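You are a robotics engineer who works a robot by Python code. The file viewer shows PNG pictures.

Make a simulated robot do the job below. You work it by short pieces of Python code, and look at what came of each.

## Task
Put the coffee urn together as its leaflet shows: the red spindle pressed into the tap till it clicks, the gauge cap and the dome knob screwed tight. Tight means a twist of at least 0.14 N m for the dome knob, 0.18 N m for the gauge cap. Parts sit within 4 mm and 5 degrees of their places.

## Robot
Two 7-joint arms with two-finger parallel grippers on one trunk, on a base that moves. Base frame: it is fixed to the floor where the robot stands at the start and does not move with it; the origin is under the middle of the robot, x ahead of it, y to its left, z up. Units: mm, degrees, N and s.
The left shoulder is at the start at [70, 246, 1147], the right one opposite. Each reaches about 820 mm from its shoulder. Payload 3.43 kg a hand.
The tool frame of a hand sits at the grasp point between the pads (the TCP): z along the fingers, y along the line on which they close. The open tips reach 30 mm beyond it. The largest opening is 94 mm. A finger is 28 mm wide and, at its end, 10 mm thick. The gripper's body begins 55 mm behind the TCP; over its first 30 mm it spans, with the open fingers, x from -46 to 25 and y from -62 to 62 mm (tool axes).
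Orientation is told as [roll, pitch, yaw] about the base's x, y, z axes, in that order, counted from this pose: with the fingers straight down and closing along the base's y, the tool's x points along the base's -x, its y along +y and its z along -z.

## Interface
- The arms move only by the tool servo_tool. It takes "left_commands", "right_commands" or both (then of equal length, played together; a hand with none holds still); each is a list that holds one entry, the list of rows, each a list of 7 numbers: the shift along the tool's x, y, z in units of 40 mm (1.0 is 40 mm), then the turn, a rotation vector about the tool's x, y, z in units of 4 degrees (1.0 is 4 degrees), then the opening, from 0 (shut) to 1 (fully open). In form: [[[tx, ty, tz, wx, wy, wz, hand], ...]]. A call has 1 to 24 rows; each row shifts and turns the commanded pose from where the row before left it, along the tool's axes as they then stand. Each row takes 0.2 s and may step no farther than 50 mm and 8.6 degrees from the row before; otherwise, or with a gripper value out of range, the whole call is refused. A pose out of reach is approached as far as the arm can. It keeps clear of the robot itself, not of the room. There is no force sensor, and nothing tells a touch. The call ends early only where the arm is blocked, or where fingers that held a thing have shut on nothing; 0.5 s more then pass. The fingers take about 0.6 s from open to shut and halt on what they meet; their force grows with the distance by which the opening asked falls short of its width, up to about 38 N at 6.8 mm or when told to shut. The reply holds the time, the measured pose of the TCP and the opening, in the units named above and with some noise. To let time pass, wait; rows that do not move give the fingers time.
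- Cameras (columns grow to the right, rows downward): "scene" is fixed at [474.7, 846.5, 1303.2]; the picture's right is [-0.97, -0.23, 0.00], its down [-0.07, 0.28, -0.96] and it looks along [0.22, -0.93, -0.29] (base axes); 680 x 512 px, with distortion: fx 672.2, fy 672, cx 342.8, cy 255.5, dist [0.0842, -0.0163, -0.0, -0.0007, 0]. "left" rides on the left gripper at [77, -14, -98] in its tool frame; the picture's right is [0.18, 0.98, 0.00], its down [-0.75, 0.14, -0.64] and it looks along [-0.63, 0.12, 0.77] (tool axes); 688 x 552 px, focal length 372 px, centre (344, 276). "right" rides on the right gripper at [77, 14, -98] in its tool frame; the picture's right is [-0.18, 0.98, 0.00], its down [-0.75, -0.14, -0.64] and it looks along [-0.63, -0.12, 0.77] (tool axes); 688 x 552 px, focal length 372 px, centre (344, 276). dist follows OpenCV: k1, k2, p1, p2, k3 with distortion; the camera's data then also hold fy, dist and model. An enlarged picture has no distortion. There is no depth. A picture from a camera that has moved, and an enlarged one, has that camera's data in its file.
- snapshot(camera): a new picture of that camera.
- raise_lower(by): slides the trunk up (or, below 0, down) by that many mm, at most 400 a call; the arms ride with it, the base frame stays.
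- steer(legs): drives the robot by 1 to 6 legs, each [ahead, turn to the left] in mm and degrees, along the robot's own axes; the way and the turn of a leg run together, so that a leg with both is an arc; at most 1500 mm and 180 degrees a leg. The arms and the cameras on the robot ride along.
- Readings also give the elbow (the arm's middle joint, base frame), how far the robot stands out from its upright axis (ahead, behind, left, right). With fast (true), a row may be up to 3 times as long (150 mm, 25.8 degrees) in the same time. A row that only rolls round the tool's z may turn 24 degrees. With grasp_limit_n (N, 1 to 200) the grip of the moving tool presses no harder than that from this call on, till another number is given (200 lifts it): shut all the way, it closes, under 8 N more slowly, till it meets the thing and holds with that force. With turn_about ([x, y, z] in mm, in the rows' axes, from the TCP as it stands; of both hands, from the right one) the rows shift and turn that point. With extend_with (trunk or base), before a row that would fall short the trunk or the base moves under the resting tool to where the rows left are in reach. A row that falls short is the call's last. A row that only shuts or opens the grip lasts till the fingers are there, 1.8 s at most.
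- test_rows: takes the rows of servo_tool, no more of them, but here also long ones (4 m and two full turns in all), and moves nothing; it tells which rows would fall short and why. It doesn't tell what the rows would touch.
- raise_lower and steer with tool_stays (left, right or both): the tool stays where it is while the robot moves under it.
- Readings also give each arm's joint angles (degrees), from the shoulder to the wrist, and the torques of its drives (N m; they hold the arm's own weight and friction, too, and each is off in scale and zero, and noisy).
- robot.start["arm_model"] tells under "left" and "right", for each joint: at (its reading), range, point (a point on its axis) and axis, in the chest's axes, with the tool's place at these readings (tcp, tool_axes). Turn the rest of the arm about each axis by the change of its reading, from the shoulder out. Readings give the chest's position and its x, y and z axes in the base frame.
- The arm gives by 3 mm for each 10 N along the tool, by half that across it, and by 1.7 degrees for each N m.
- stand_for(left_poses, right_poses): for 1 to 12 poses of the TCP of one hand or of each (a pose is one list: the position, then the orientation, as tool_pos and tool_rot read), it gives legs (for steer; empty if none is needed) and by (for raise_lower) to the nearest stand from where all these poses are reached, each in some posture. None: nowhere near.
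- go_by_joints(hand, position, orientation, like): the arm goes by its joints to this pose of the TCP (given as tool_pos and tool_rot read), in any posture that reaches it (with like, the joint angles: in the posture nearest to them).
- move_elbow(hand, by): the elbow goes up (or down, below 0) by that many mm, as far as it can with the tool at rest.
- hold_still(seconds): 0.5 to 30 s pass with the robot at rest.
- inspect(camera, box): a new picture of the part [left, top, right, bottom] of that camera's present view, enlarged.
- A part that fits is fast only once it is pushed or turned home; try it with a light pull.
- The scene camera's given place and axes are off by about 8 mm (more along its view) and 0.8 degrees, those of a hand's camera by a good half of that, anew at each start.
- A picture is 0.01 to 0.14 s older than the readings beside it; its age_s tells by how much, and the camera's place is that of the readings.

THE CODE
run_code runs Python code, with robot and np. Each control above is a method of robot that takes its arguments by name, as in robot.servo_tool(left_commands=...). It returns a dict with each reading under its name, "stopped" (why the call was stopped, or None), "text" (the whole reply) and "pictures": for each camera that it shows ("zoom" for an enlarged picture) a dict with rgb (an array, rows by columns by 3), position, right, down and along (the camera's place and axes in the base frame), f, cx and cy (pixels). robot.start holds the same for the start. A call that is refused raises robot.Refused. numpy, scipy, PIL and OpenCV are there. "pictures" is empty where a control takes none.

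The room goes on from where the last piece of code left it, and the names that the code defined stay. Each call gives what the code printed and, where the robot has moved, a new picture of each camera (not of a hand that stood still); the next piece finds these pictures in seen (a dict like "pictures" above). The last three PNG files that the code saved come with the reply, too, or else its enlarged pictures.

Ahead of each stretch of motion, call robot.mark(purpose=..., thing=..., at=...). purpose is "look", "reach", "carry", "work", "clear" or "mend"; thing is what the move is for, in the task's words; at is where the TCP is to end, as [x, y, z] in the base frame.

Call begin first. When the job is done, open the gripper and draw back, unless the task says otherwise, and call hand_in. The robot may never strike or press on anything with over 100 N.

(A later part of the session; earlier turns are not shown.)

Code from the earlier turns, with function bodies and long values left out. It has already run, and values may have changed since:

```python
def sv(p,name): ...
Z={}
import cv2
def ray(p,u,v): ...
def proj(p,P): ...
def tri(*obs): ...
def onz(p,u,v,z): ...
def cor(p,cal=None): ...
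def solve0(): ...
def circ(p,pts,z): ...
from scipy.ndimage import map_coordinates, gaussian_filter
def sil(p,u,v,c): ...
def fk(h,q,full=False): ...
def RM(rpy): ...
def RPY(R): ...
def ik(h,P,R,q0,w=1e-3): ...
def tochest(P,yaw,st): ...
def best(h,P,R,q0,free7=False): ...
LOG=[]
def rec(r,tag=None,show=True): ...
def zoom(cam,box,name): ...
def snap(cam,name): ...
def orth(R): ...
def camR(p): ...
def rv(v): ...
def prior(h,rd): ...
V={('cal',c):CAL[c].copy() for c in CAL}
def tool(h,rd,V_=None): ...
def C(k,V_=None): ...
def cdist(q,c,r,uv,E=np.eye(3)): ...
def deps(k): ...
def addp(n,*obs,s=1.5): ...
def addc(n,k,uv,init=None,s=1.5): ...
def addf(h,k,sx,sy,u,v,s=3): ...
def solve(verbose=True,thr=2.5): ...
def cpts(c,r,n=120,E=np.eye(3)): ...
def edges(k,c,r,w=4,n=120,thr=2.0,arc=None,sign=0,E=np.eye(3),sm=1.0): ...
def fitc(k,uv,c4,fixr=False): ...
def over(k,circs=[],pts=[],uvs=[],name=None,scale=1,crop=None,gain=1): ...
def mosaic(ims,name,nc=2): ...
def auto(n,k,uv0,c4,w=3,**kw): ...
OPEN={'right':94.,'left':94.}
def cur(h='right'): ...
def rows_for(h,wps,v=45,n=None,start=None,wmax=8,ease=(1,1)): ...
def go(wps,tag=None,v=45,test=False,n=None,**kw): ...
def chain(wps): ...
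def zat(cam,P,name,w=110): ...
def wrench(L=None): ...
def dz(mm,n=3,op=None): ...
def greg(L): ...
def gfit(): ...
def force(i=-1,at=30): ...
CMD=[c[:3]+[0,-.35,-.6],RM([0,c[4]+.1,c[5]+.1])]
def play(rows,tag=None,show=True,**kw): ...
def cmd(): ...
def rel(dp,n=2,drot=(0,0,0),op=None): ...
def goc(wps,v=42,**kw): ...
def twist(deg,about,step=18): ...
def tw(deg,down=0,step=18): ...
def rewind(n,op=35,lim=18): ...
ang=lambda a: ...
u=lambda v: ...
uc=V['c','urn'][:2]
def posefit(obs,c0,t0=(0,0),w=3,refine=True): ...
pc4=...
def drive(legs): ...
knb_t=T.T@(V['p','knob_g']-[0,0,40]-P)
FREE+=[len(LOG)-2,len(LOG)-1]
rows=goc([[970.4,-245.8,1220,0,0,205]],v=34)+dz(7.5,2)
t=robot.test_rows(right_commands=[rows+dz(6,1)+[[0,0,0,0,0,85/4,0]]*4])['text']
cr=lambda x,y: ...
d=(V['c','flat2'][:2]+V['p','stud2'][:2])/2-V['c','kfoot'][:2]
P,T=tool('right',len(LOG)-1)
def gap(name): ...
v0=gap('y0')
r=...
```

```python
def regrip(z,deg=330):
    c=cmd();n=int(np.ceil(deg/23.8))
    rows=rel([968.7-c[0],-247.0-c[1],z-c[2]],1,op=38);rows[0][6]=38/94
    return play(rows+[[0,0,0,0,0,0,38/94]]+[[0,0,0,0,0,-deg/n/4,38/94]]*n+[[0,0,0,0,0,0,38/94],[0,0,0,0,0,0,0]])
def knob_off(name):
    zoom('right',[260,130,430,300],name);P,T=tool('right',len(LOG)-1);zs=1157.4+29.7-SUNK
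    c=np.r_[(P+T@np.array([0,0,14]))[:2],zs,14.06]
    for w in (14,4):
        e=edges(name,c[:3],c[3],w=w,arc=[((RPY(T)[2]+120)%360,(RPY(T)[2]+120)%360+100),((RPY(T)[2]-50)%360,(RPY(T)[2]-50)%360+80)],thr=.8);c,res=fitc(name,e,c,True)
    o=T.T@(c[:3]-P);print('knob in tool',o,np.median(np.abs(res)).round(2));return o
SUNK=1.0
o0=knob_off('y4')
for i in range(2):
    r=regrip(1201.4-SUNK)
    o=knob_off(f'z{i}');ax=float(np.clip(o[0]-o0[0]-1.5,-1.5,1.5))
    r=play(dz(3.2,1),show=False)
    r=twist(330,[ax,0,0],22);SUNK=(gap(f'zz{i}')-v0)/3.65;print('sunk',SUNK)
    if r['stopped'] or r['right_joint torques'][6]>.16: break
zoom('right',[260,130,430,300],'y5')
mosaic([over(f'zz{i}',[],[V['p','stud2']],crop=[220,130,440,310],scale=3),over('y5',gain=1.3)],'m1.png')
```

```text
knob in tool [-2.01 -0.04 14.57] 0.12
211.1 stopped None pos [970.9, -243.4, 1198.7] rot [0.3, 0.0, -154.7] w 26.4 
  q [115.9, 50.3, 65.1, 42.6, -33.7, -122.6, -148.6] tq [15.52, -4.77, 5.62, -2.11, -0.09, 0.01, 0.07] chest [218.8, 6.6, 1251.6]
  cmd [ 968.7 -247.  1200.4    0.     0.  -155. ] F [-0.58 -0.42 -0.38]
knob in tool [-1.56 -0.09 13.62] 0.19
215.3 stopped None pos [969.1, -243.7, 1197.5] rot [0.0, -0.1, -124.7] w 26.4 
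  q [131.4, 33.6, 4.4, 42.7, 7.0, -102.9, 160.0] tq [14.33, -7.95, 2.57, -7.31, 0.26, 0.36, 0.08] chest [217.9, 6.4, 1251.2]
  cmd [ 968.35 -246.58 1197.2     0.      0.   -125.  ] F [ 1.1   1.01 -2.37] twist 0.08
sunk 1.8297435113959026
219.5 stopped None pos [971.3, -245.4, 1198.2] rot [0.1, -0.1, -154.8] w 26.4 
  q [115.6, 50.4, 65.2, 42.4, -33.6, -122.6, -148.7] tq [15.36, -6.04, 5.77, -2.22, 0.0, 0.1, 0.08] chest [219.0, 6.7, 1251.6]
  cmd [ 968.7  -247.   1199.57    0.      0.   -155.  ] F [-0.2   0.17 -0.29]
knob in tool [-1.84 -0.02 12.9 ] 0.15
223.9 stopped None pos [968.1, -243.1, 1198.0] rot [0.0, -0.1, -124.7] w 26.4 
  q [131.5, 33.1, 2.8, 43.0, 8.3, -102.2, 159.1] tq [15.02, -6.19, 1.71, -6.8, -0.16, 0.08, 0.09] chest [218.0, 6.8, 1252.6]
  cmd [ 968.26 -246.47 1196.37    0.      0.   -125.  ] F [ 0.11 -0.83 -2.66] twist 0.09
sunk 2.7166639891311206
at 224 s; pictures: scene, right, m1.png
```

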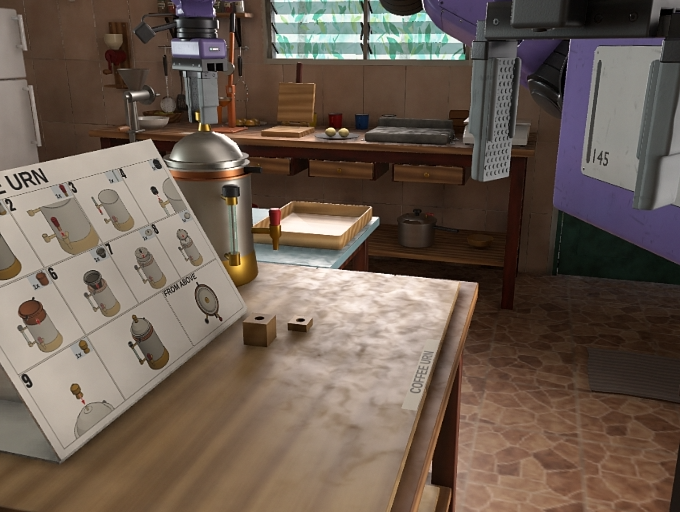

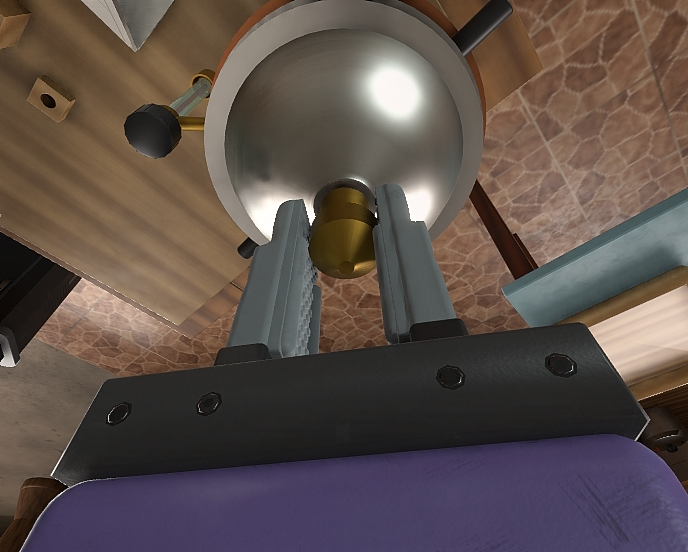

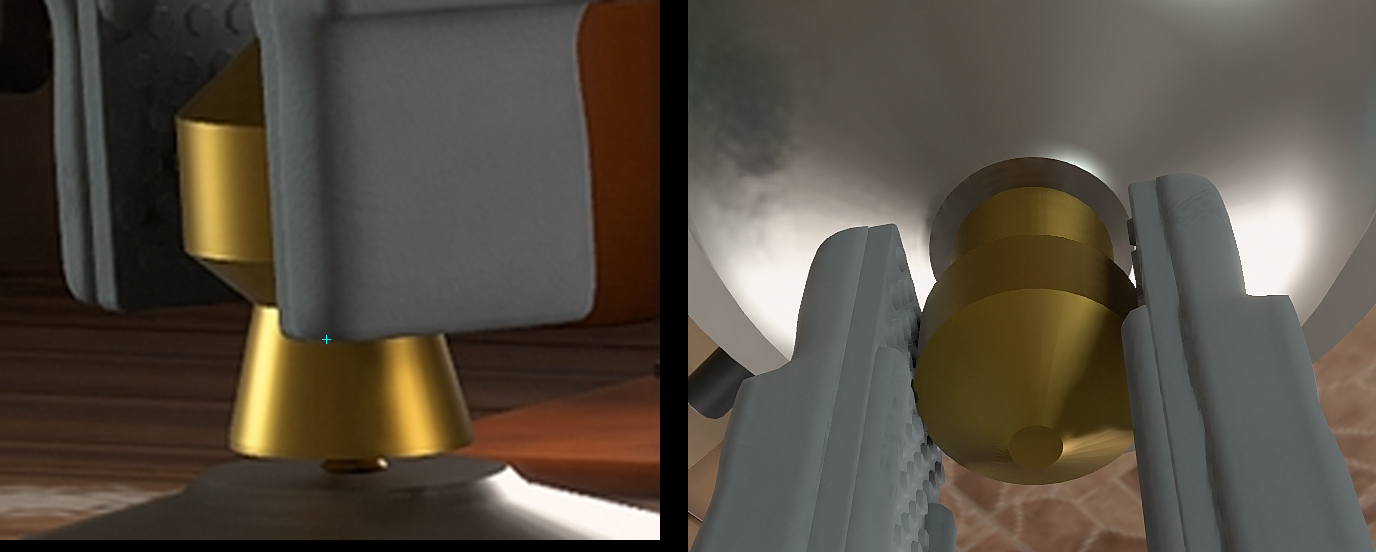

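```python
zoom('scene',[150,100,265,187],'aa1');zoom('right',[150,0,540,310],'aa2')
A_=np.asarray(Z['r1']['rgb']);B_=np.asarray(Z['aa1']['rgb'])
mosaic([cv2.resize(A_[270:500,440:680],None,fx=2.8,fy=2.8),cv2.resize(B_[270:500,440:680],None,fx=2.8,fy=2.8)],'m1.png');sv(Z['aa2'],'m2.png')
```

```text
at 224 s; pictures: m1.png, m2.png
```

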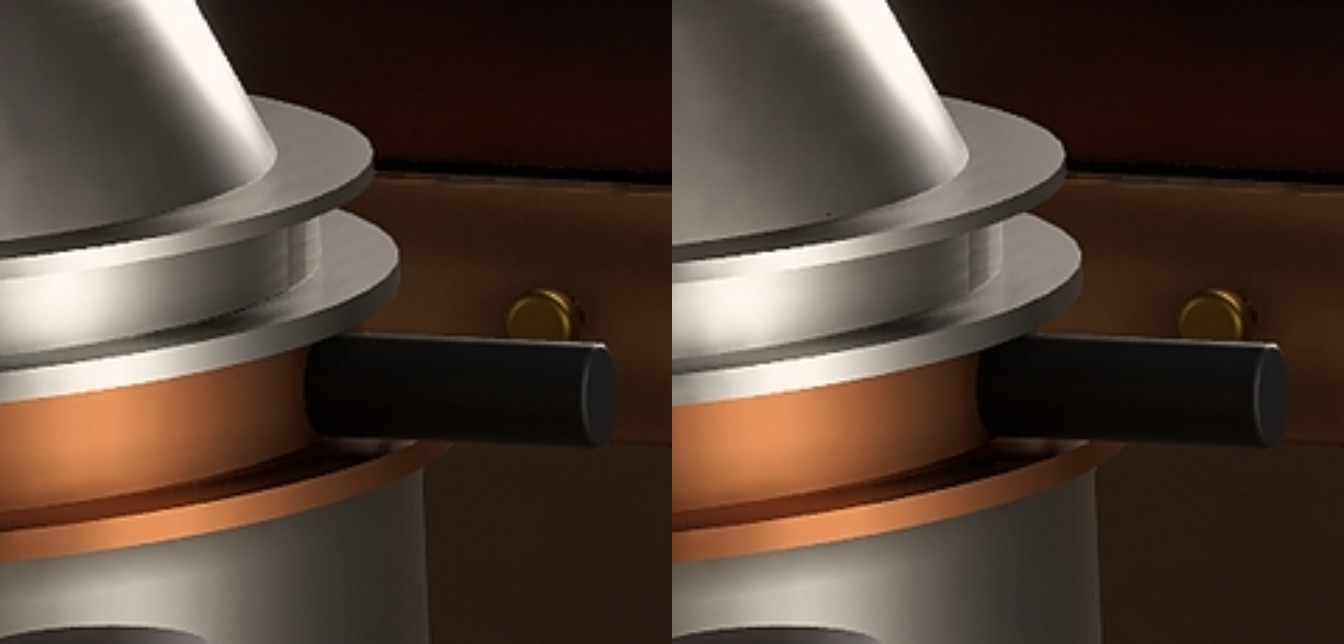

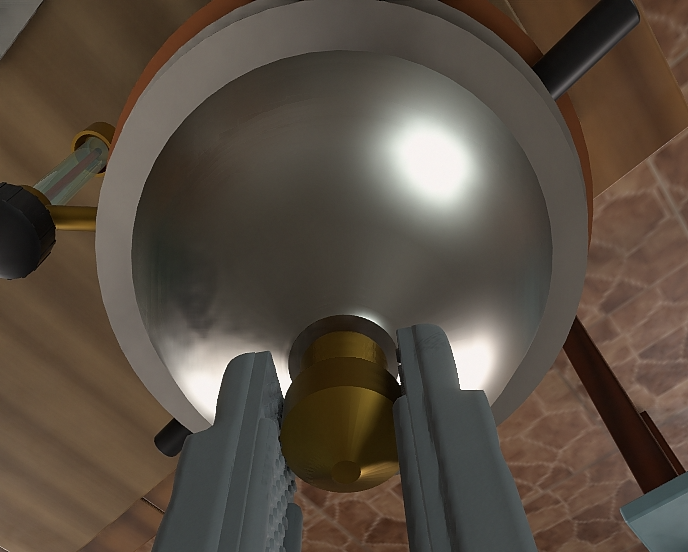

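```python
def regrip(xy,z,deg=330):
    c=cmd();n=int(np.ceil(deg/23.8))
    rows=rel([xy[0]-c[0],xy[1]-c[1],0],1,op=40);rows[0][6]=40/94
    return play([[0,0,(c[2]-z)/40,0,0,0,40/94]]+rows+[[0,0,0,0,0,-deg/n/4,40/94]]*n+[[0,0,0,0,0,0,40/94],[0,0,0,0,0,0,0]])
def stroke(parts):
    R=CMD[1].copy();rows=[]
    for dp,deg in parts:
        if np.any(dp): rows.append([*[float(x) for x in R.T@np.array(dp)/40],0,0,0,0])
        n=int(np.ceil(deg/22));rows+=[[0,0,0,0,0,deg/n/4,0]]*n;R=R@rv([0,0,deg])
    return play(rows)
def status(tag):
    global SUNK
    SUNK=(gap(tag+'s')-v0)/3.65;o=knob_off(tag+'r');P,T=tool('right',len(LOG)-1);print('sunk',round(SUNK,2),'knob axis',(P+T@o)[:2],'twist',LOG[-1]['right_joint torques'][6])
r=regrip([966.4,-248.8],1202-SUNK);status('bb0')
r=stroke([([.9,0,-4.2],132),([.9,-.2,-.4],110),([.7,-.2,-.3],88)]);status('bb1')
mosaic([over('bb1s',[],[V['p','stud2']],crop=[220,130,440,310],scale=3),over('bb1r',gain=1.3)],'m1.png')
```

```text
228.1 stopped None pos [966.8, -246.6, 1197.5] rot [0.4, -0.3, -154.8] w 26.3 
  q [116.2, 51.0, 64.8, 43.6, -33.6, -122.7, -148.1] tq [15.45, -5.25, 5.76, -2.1, -0.06, 0.01, 0.11] chest [218.4, 5.6, 1252.3]
  cmd [ 966.4  -248.8  1199.28    0.      0.   -155.  ] F [-0.7  -0.26 -0.23]
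knob in tool [ 0.2   0.02 13.96] 0.05
sunk 2.65 knob axis [ 966.98 -246.38] twist 0.11
232.4 stopped None pos [967.2, -246.1, 1196.5] rot [0.0, 0.1, -124.3] w 26.3 
  q [131.3, 33.9, 4.2, 42.8, 6.9, -102.5, 159.2] tq [12.71, -6.58, 1.64, -6.09, -0.09, 0.5, 0.08] chest [216.8, 8.1, 1252.2]
  cmd [ 968.9  -249.2  1194.38    0.      0.   -125.  ] F [ 2.64 -0.36 -6.77]
knob in tool [ 0.19 -0.01 13.99] 0.02
sunk 3.51 knob axis [ 967.02 -246.24] twist 0.08
at 232 s; pictures: scene, m1.png
```

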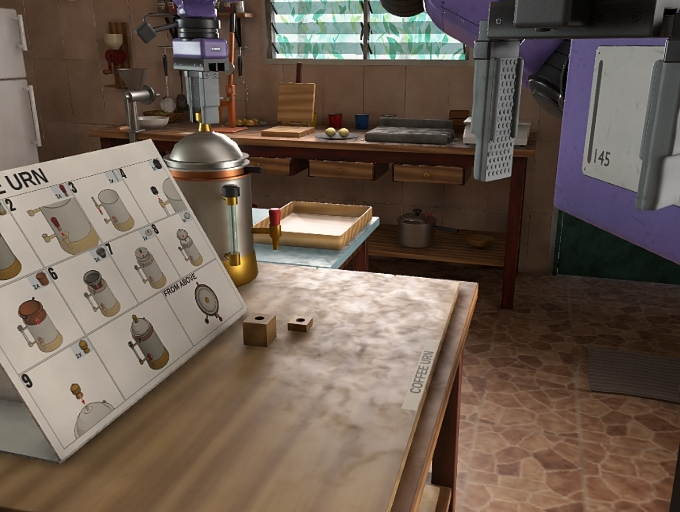

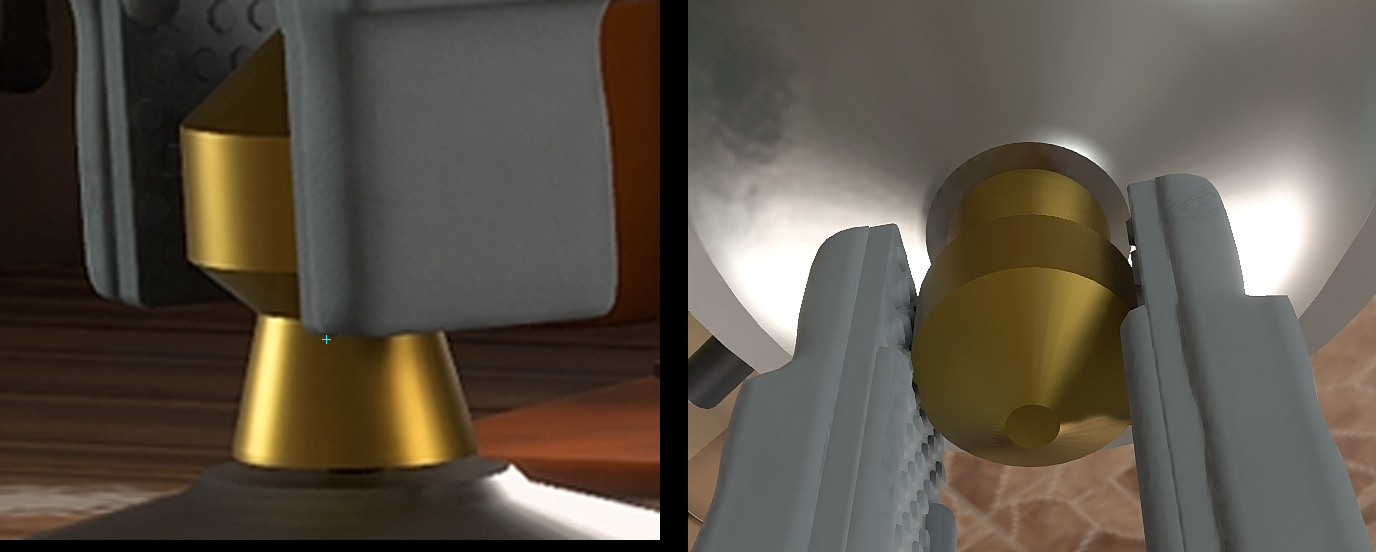

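```python
r=play(dz(-2.6,1)+rel([2.1,-.2,0],2));status('cc0')
r=regrip([968.6,-249.0],1201.5-SUNK);status('cc1')
r=stroke([([.4,0,-4.6],110),([.5,-.1,-.3],88)]);status('cc2')
for i in range(2):
    if r['stopped'] or r['right_joint torques'][6]>.15: break
    r=stroke([([.3,0,-.2],66)]);status(f'cc{3+i}')
k=[k for k in Z if k.startswith('cc')][-1][:-1]
mosaic([over(k+'s',[],[V['p','stud2']],crop=[220,130,440,310],scale=3),over(k+'r',gain=1.3)],'m1.png')
```

```text
233.5 stopped None pos [970.3, -246.7, 1197.5] rot [0.0, 0.0, -124.7] w 26.3 
  q [130.5, 33.8, 4.4, 41.5, 7.4, -103.2, 159.3] tq [14.55, -7.47, 2.6, -7.41, -0.09, 0.27, 0.03] chest [218.1, 6.7, 1251.9]
  cmd [ 971.   -249.4  1196.98    0.      0.   -125.  ] F [ 1.27 -0.08 -2.09]
knob in tool [ 0.39  0.04 13.68] 0.19
sunk 3.49 knob axis [ 970.41 -245.97] twist 0.03
237.7 stopped None pos [968.9, -246.5, 1197.9] rot [0.3, -0.1, -154.8] w 26.5 
  q [115.5, 50.7, 65.4, 42.7, -34.0, -122.5, -148.8] tq [15.53, -5.68, 5.7, -2.08, -0.02, 0.08, 0.08] chest [219.2, 6.7, 1252.8]
  cmd [ 968.6  -249.   1198.01    0.      0.   -155.  ] F [-0.36  0.04 -0.22]
knob in tool [ 0.6  -0.02 14.12] 0.2
sunk 3.51 knob axis [ 969.11 -246.36] twist 0.08
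240.6 stopped None pos [968.9, -246.9, 1197.6] rot [-0.1, -0.1, 7.2] w 26.5 
  q [126.7, 43.4, 31.4, 41.9, -14.6, -110.1, 37.9] tq [11.89, -6.03, 2.86, -3.02, 0.14, -0.12, 0.07] chest [218.1, 6.5, 1252.8]
  cmd [ 969.5  -249.1  1193.11    0.      0.      7.  ] F [-2.12  0.5  -7.99]
knob in tool [ 0.43 -0.06 14.24] 0.17
sunk 4.05 knob axis [ 968.97 -246.04] twist 0.07
242.0 stopped None pos [970.9, -247.3, 1196.6] rot [0.0, -0.3, -58.5] w 26.5 
  q [129.5, 39.3, 18.6, 42.1, -5.5, -106.2, 99.1] tq [12.14, -6.96, 2.75, -3.49, 0.37, 0.09, 0.09] chest [218.2, 7.6, 1250.3]
  cmd [ 969.8  -249.1  1192.91    0.      0.    -59.  ] F [-1.7   1.63 -7.96]
knob in tool [ 0.29 -0.08 14.43] 0.18
sunk 4.26 knob axis [ 970.23 -247.27] twist 0.09
243.4 stopped None pos [968.7, -245.5, 1196.3] rot [0.0, -0.3, -124.4] w 26.5 
  q [130.3, 34.3, 6.2, 41.5, 5.8, -103.6, 160.2] tq [12.32, -6.04, 2.89, -6.01, 0.14, 0.43, 0.08] chest [217.4, 6.7, 1252.3]
  cmd [ 970.1  -249.1  1192.71    0.      0.   -125.  ] F [ 1.7   0.85 -6.63]
knob in tool [ 0.71 -0.02 13.83] 0.06
sunk 4.66 knob axis [ 969.05 -244.35] twist 0.08
at 243 s; pictures: scene, m1.png
```

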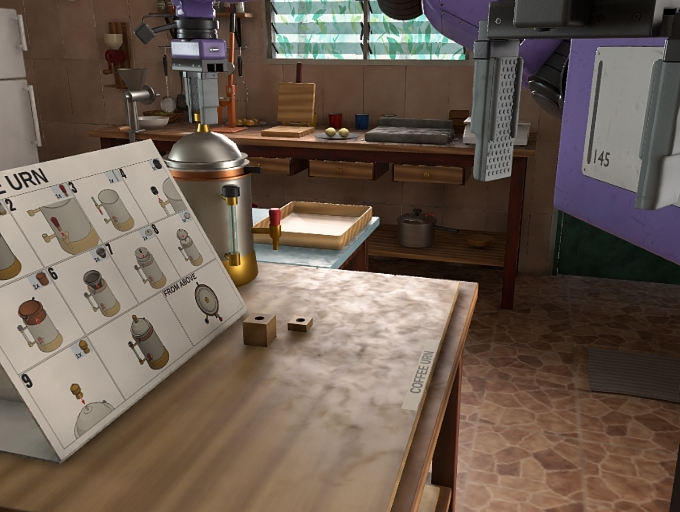

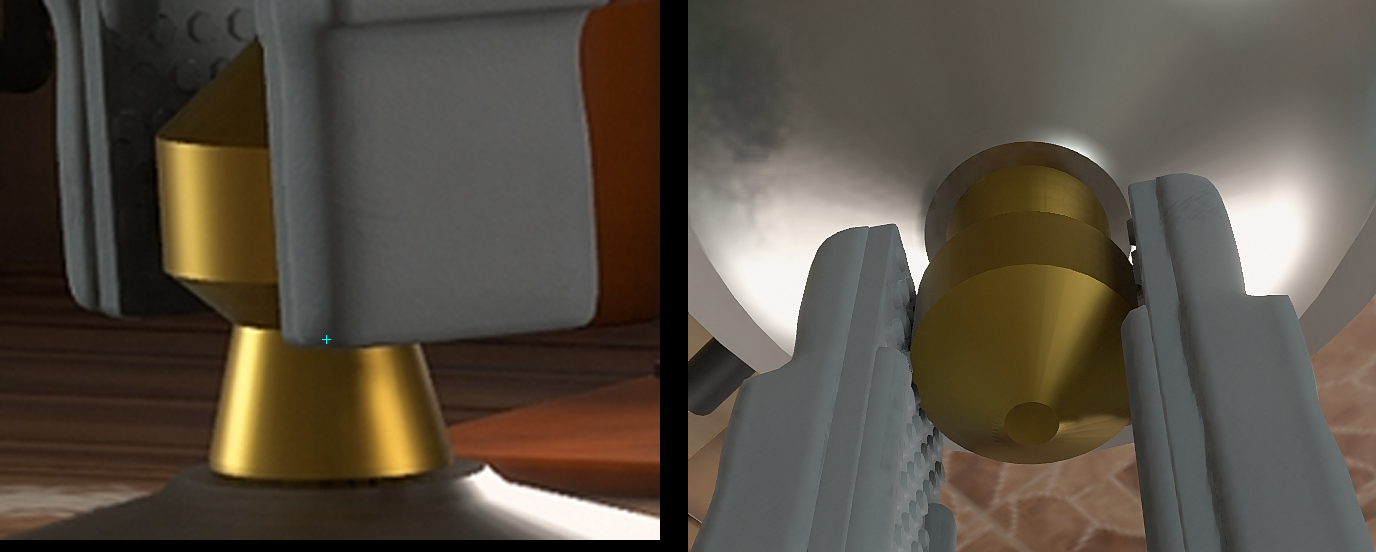

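```python
r=regrip([969.0,-249.0],1197.0,deg=236);status('dd0')
r=stroke([([0,0,-6],44)]);status('dd1')
for i in range(5):
    if r['stopped'] or r['right_joint torques'][6]>.15: break
    r=stroke([([0,0,0],36)]);status(f'dd{2+i}')
k=[k for k in Z if k.startswith('dd')][-1][:-1]
mosaic([over(k+'s',[],[V['p','stud2']],crop=[220,130,440,310],scale=3),over(k+'r',gain=1.3)],'m1.png')
```

```text
246.8 stopped None pos [971.2, -245.2, 1197.0] rot [0.2, 0.2, 111.1] w 26.5 
  q [121.4, 47.7, 49.5, 42.0, -25.5, -116.9, -59.5] tq [15.13, -6.89, 5.44, -3.83, -0.03, 0.18, 0.07] chest [218.8, 6.0, 1250.6]
  cmd [ 969. -249. 1197.    0.    0.  111.] F [ 0.67  0.31 -0.59]
knob in tool [-1.31 -0.09 14.95] 0.22
sunk 4.65 knob axis [ 969.52 -244.12] twist 0.07
248.1 stopped None pos [968.8, -244.1, 1195.9] rot [-0.2, 0.2, 67.3] w 26.5 
  q [123.5, 46.8, 43.7, 42.6, -22.7, -114.2, -17.6] tq [9.58, -5.11, 2.35, -1.69, 0.24, -0.21, 0.07] chest [217.7, 7.8, 1252.6]
  cmd [ 969. -249. 1191.    0.    0.   67.] F [ -3.11   0.6  -12.05]
knob in tool [-0.62 -0.03 13.99] 0.12
sunk 4.79 knob axis [ 968.55 -243.61] twist 0.07
249.1 stopped None pos [968.6, -244.0, 1195.8] rot [-0.1, -0.1, 31.4] w 26.5 
  q [126.2, 44.6, 35.0, 42.8, -17.4, -111.1, 15.3] tq [10.23, -5.51, 2.45, -2.48, 0.15, -0.19, 0.09] chest [217.7, 7.7, 1252.6]
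  cmd [ 969. -249. 1191.    0.    0.   31.] F [ -2.42   0.33 -10.7 ]
knob in tool [-0.52  0.   13.73] 0.16
sunk 4.88 knob axis [ 969.11 -243.79] twist 0.09
250.2 stopped None pos [968.5, -243.7, 1195.6] rot [-0.2, -0.2, -4.7] w 26.5 
  q [127.6, 42.7, 29.0, 42.7, -13.3, -109.1, 49.3] tq [9.97, -6.07, 2.99, -3.11, 0.22, -0.02, 0.1] chest [217.2, 7.6, 1252.3]
  cmd [ 969. -249. 1191.    0.    0.   -5.] F [ -1.34   0.88 -10.35]
knob in tool [-1.05 -0.07 14.46] 0.19
sunk 5.12 knob axis [ 968.85 -243.83] twist 0.1
251.2 stopped None pos [968.3, -245.1, 1195.2] rot [-0.1, 0.1, -40.1] w 26.5 
  q [129.1, 39.9, 20.4, 42.2, -6.6, -106.8, 81.4] tq [10.93, -6.01, 2.17, -4.68, -0.02, 0.12, 0.32] chest [217.5, 7.8, 1252.3]
  cmd [ 969. -249. 1191.    0.    0.  -41.] F [ 0.69 -0.37 -8.93]
knob in tool [-1.12 -0.08 14.35] 0.2
sunk 5.18 knob axis [ 969.15 -245.82] twist 0.32
at 251 s; pictures: scene, right, m1.png
```

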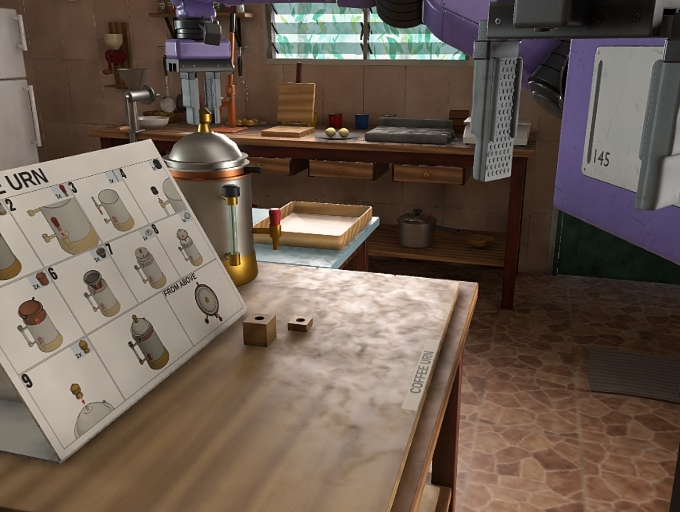

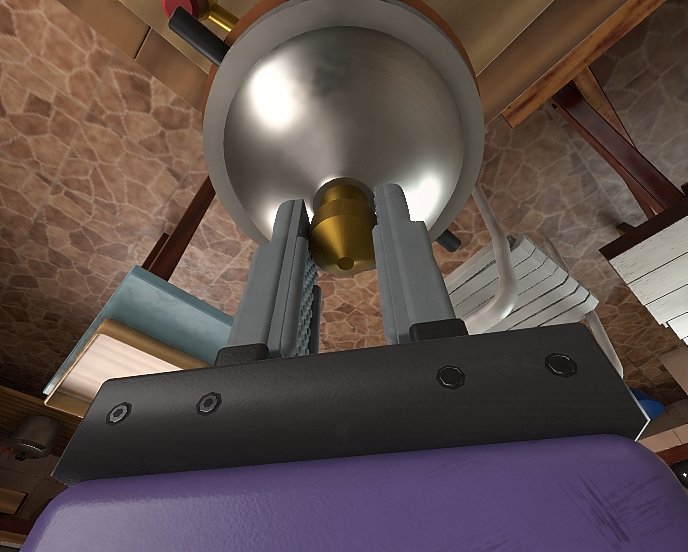

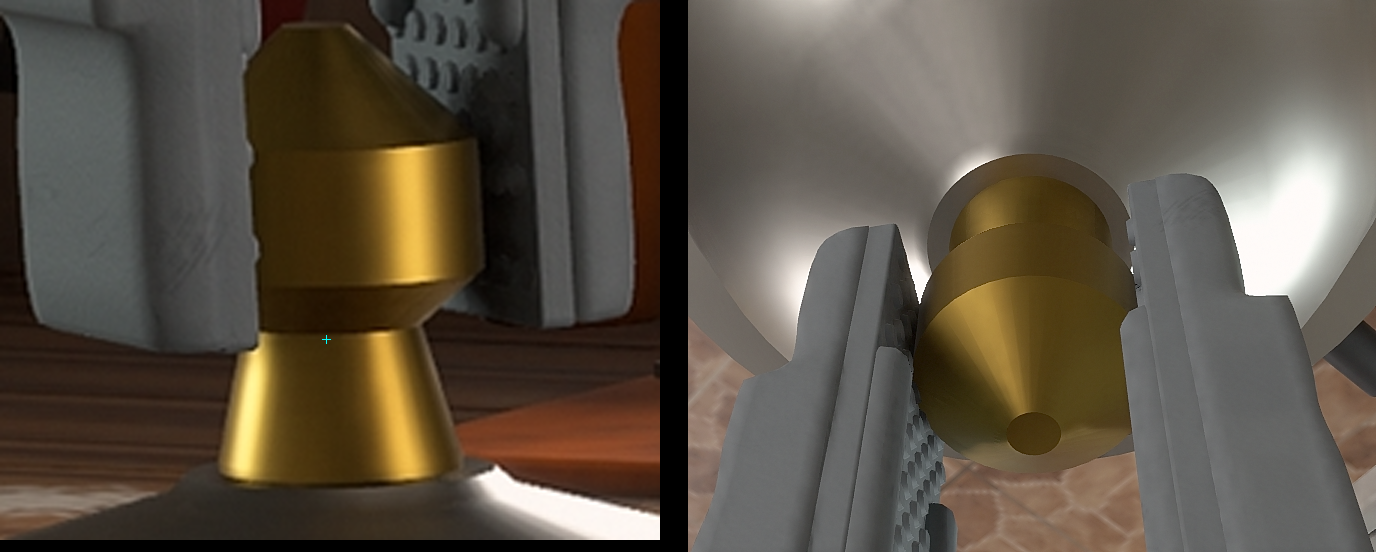

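```python
zoom('scene',[150,100,265,187],'ee1');zoom('right',[150,0,540,310],'ee2')
print('scene silhouettes vs urn axis: dome',sil(C('ee1'),75,340,uc),sil(C('r1'),73,340,uc))
B_=np.asarray(Z['ee1']['rgb'])
mosaic([cv2.resize(A_[270:500,440:680],None,fx=2.8,fy=2.8),cv2.resize(B_[270:500,440:680],None,fx=2.8,fy=2.8)],'m1.png')
over('ee2',[np.r_[uc,1111.2,72],np.r_[uc,1085,79.3]],name='m2.png',scale=1.6,gain=1.3)
```

```text
scene silhouettes vs urn axis: dome -71.84790819846693 -72.40779333338017
at 251 s; pictures: m1.png, m2.png
```

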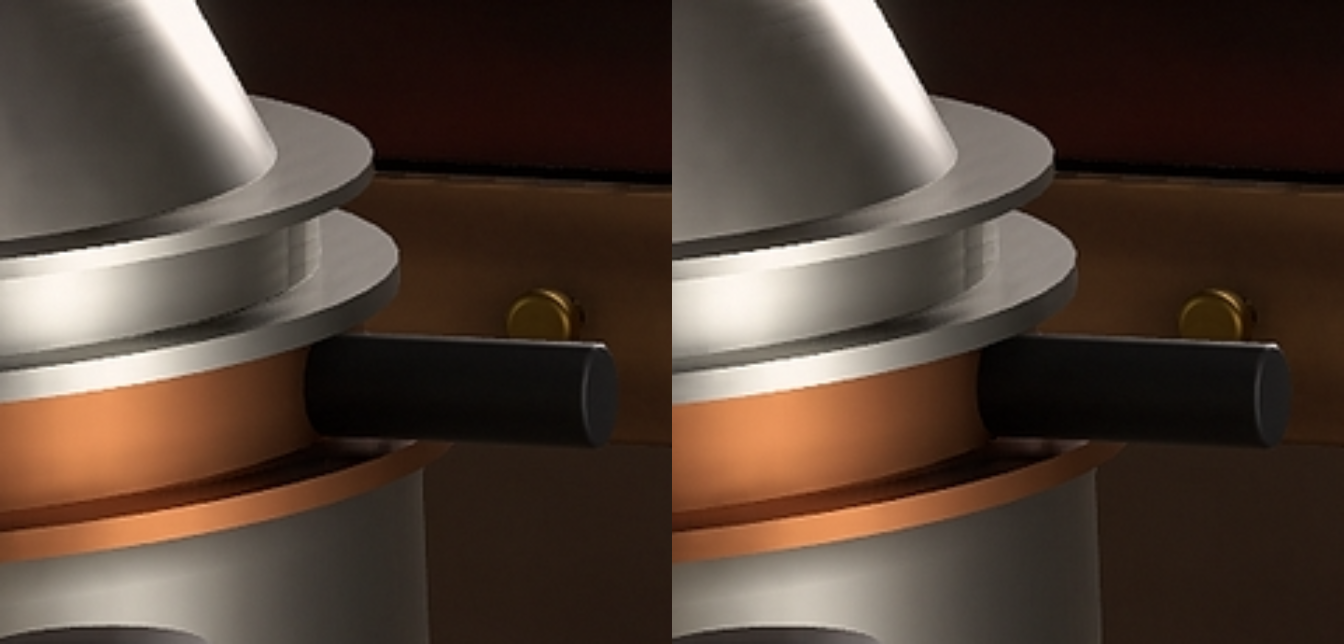

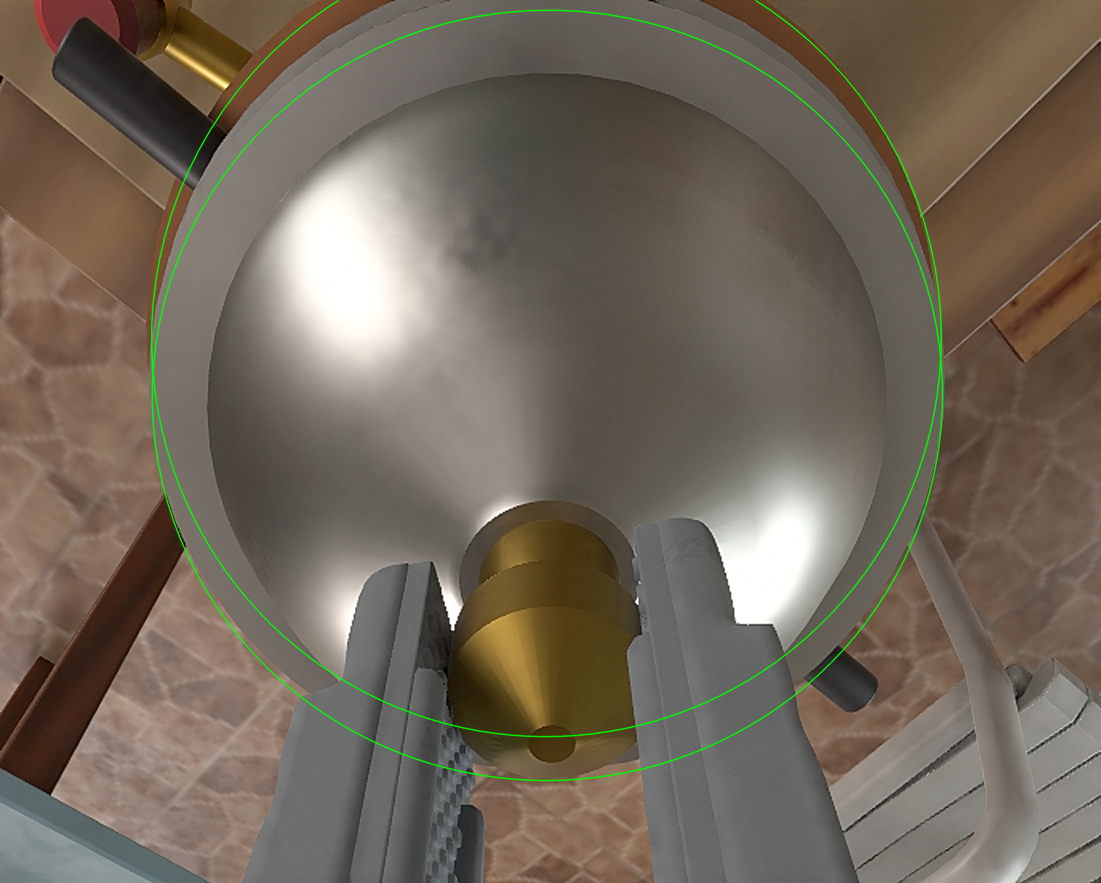

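```python
robot.mark(purpose="clear",thing="dome knob",at=[790,-215,1270])
rows=[[0,0,-4/40,0,0,0,60/94],[0,0,0,0,0,0,60/94]];OPEN['right']=60
c=cmd()+[0,0,4,0,0,0]
rows+=rows_for('right',[[c[0]-8,c[1]+6,1234,0,0,-41,80],[790,-215,1270,0,0,-20,94]],v=36,start=c)
t=robot.test_rows(right_commands=[rows])['text'];print(len(rows),t)
if t.startswith('every'):
    r=play(rows)
    zoom('scene',[110,95,370,295],'ff1');zat('right',[930,-230,1080],'ff2',300);zoom('scene',[185,175,305,285],'ff3')
```

```text
10 every row is in reach
253.9 stopped None pos [791.0, -213.4, 1269.7] rot [-0.1, 0.0, -20.1] w 91.2 
  q [169.4, 68.9, 30.2, 97.5, -17.7, -132.3, 111.3] tq [8.38, -11.46, 8.28, -3.48, 0.07, -0.01, 0.06] chest [219.7, 7.1, 1252.2]
  cmd [ 790. -215. 1270.    0.    0.  -20.] F [-0.89 -0.46  0.41]
at 254 s; pictures: scene, right, 468_zoom.png, 470_zoom.png, 471_zoom.png
```

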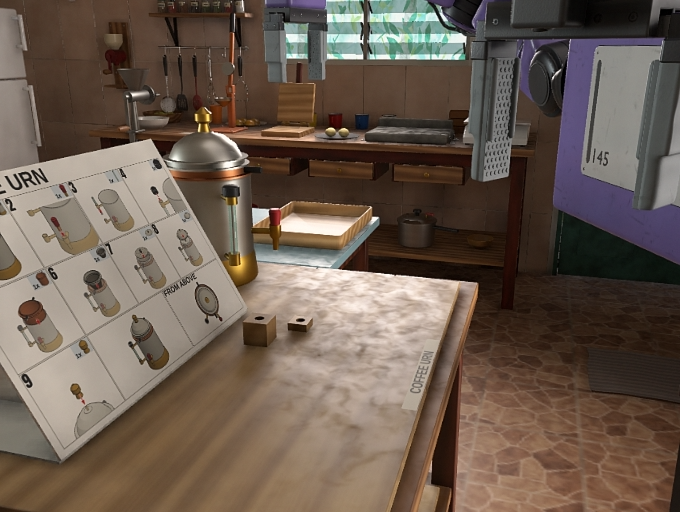

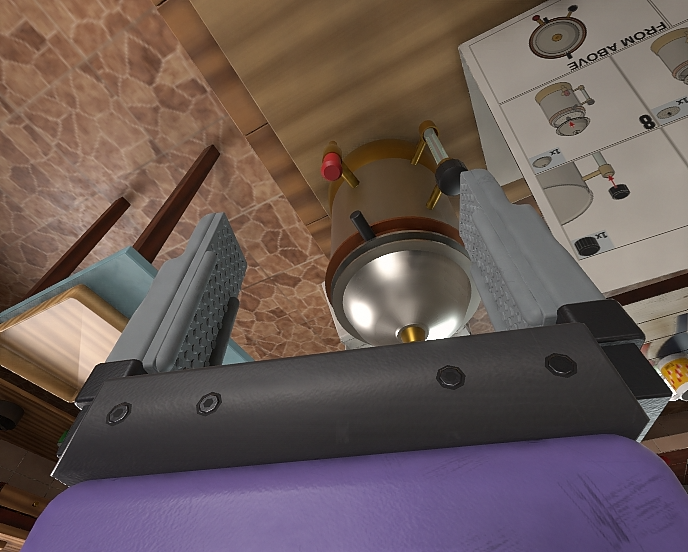

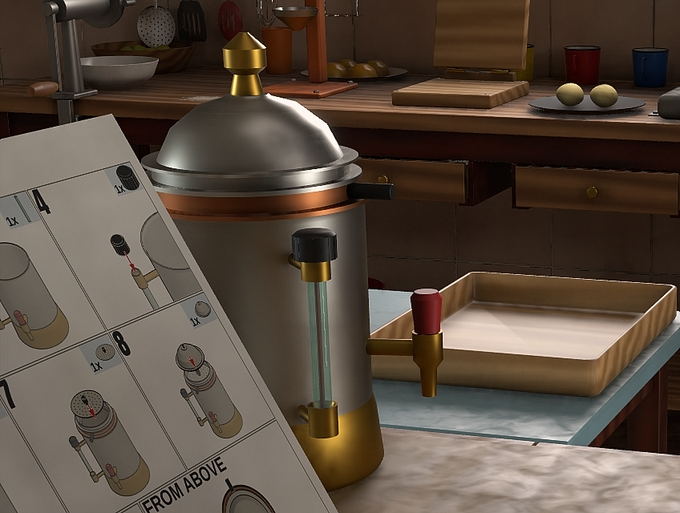

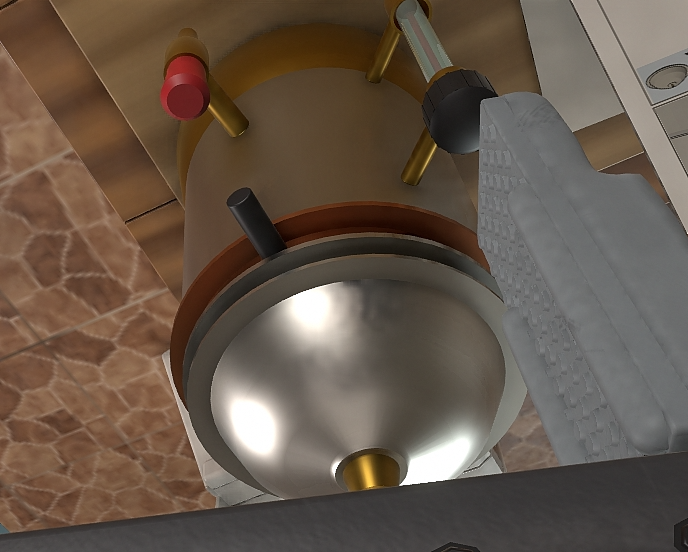

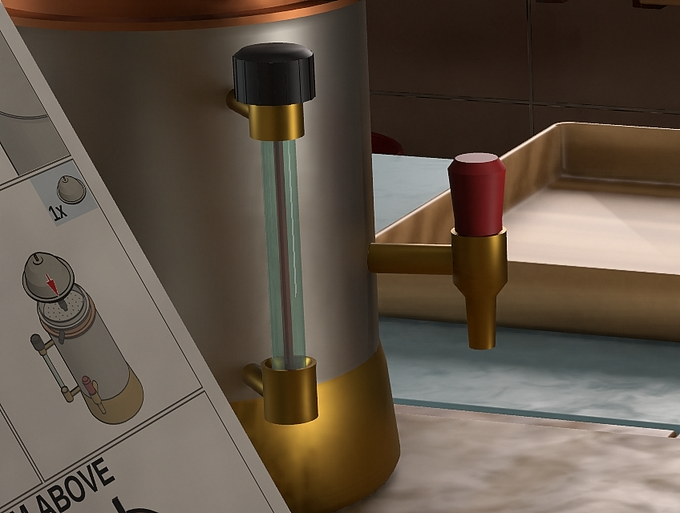

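```python
hn=tri((C('ff1'),393,191),(C('ff2'),239,197));sp_=tri((C('ff1'),426,291),(C('ff2'),184,102));print(hn,sp_)
print('handle to tap',ang(sp_[0][:2]-uc)-ang(hn[0][:2]-pc4[:2]))
dm,Ed,_=posefit([('ff1',0,72,[(140,160),(358,153),(250,172),(320,165)]),('ff2',0,72,[(187,395),(210,318),(280,267),(370,254),(450,268),(500,300),(230,470)])],[969,-246,1111],refine=False)
print('dome off urn axis',dm[:2]-uc)
```

```text
(array([ 868.6 , -246.66, 1091.09]), array([0.04, 0.04])) (array([ 852.98, -262.78, 1019.66]), array([0.26, 0.26]))
handle to tap 7.962270064812429
pose [ 965.77 -246.42 1110.96    2.51   -1.  ] res [(4, np.float64(2.4)), (7, np.float64(0.5))]
dome off urn axis [-4.37  0.46]
at 254 s; pictures: none, as the robot has not moved
```

```python
zoom('scene',[150,100,265,187],'gg1');zat('right',[969,-246,1150],'gg2',125)
c_=[968.7,-245.6]
print('scene change since before release',np.abs(gaussian_filter(np.asarray(Z['gg1']['rgb']).astype(float)[290:470,60:670],(2,2,0))-gaussian_filter(np.asarray(Z['ee1']['rgb']).astype(float)[290:470,60:670],(2,2,0))).mean())
mosaic([over('gg1',[np.r_[c_,1111.2,72],np.r_[c_,1182.2,14.06]]),over('gg2',[np.r_[c_,1111.2,72],np.r_[c_,1152.5,14.05],np.r_[c_,1152.5,11]])],'m1.png')
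```

```text
scene change since before release 1.540766180601078
at 254 s; pictures: m1.png
```

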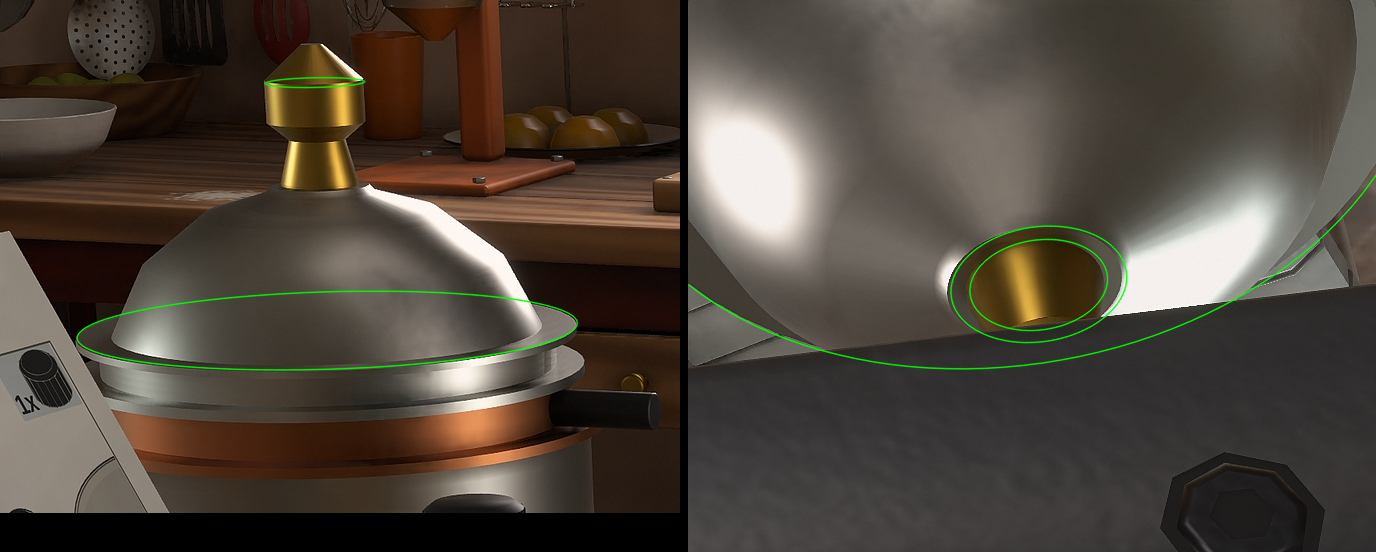

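Request:
hand_in()

```text
Handed in.
```

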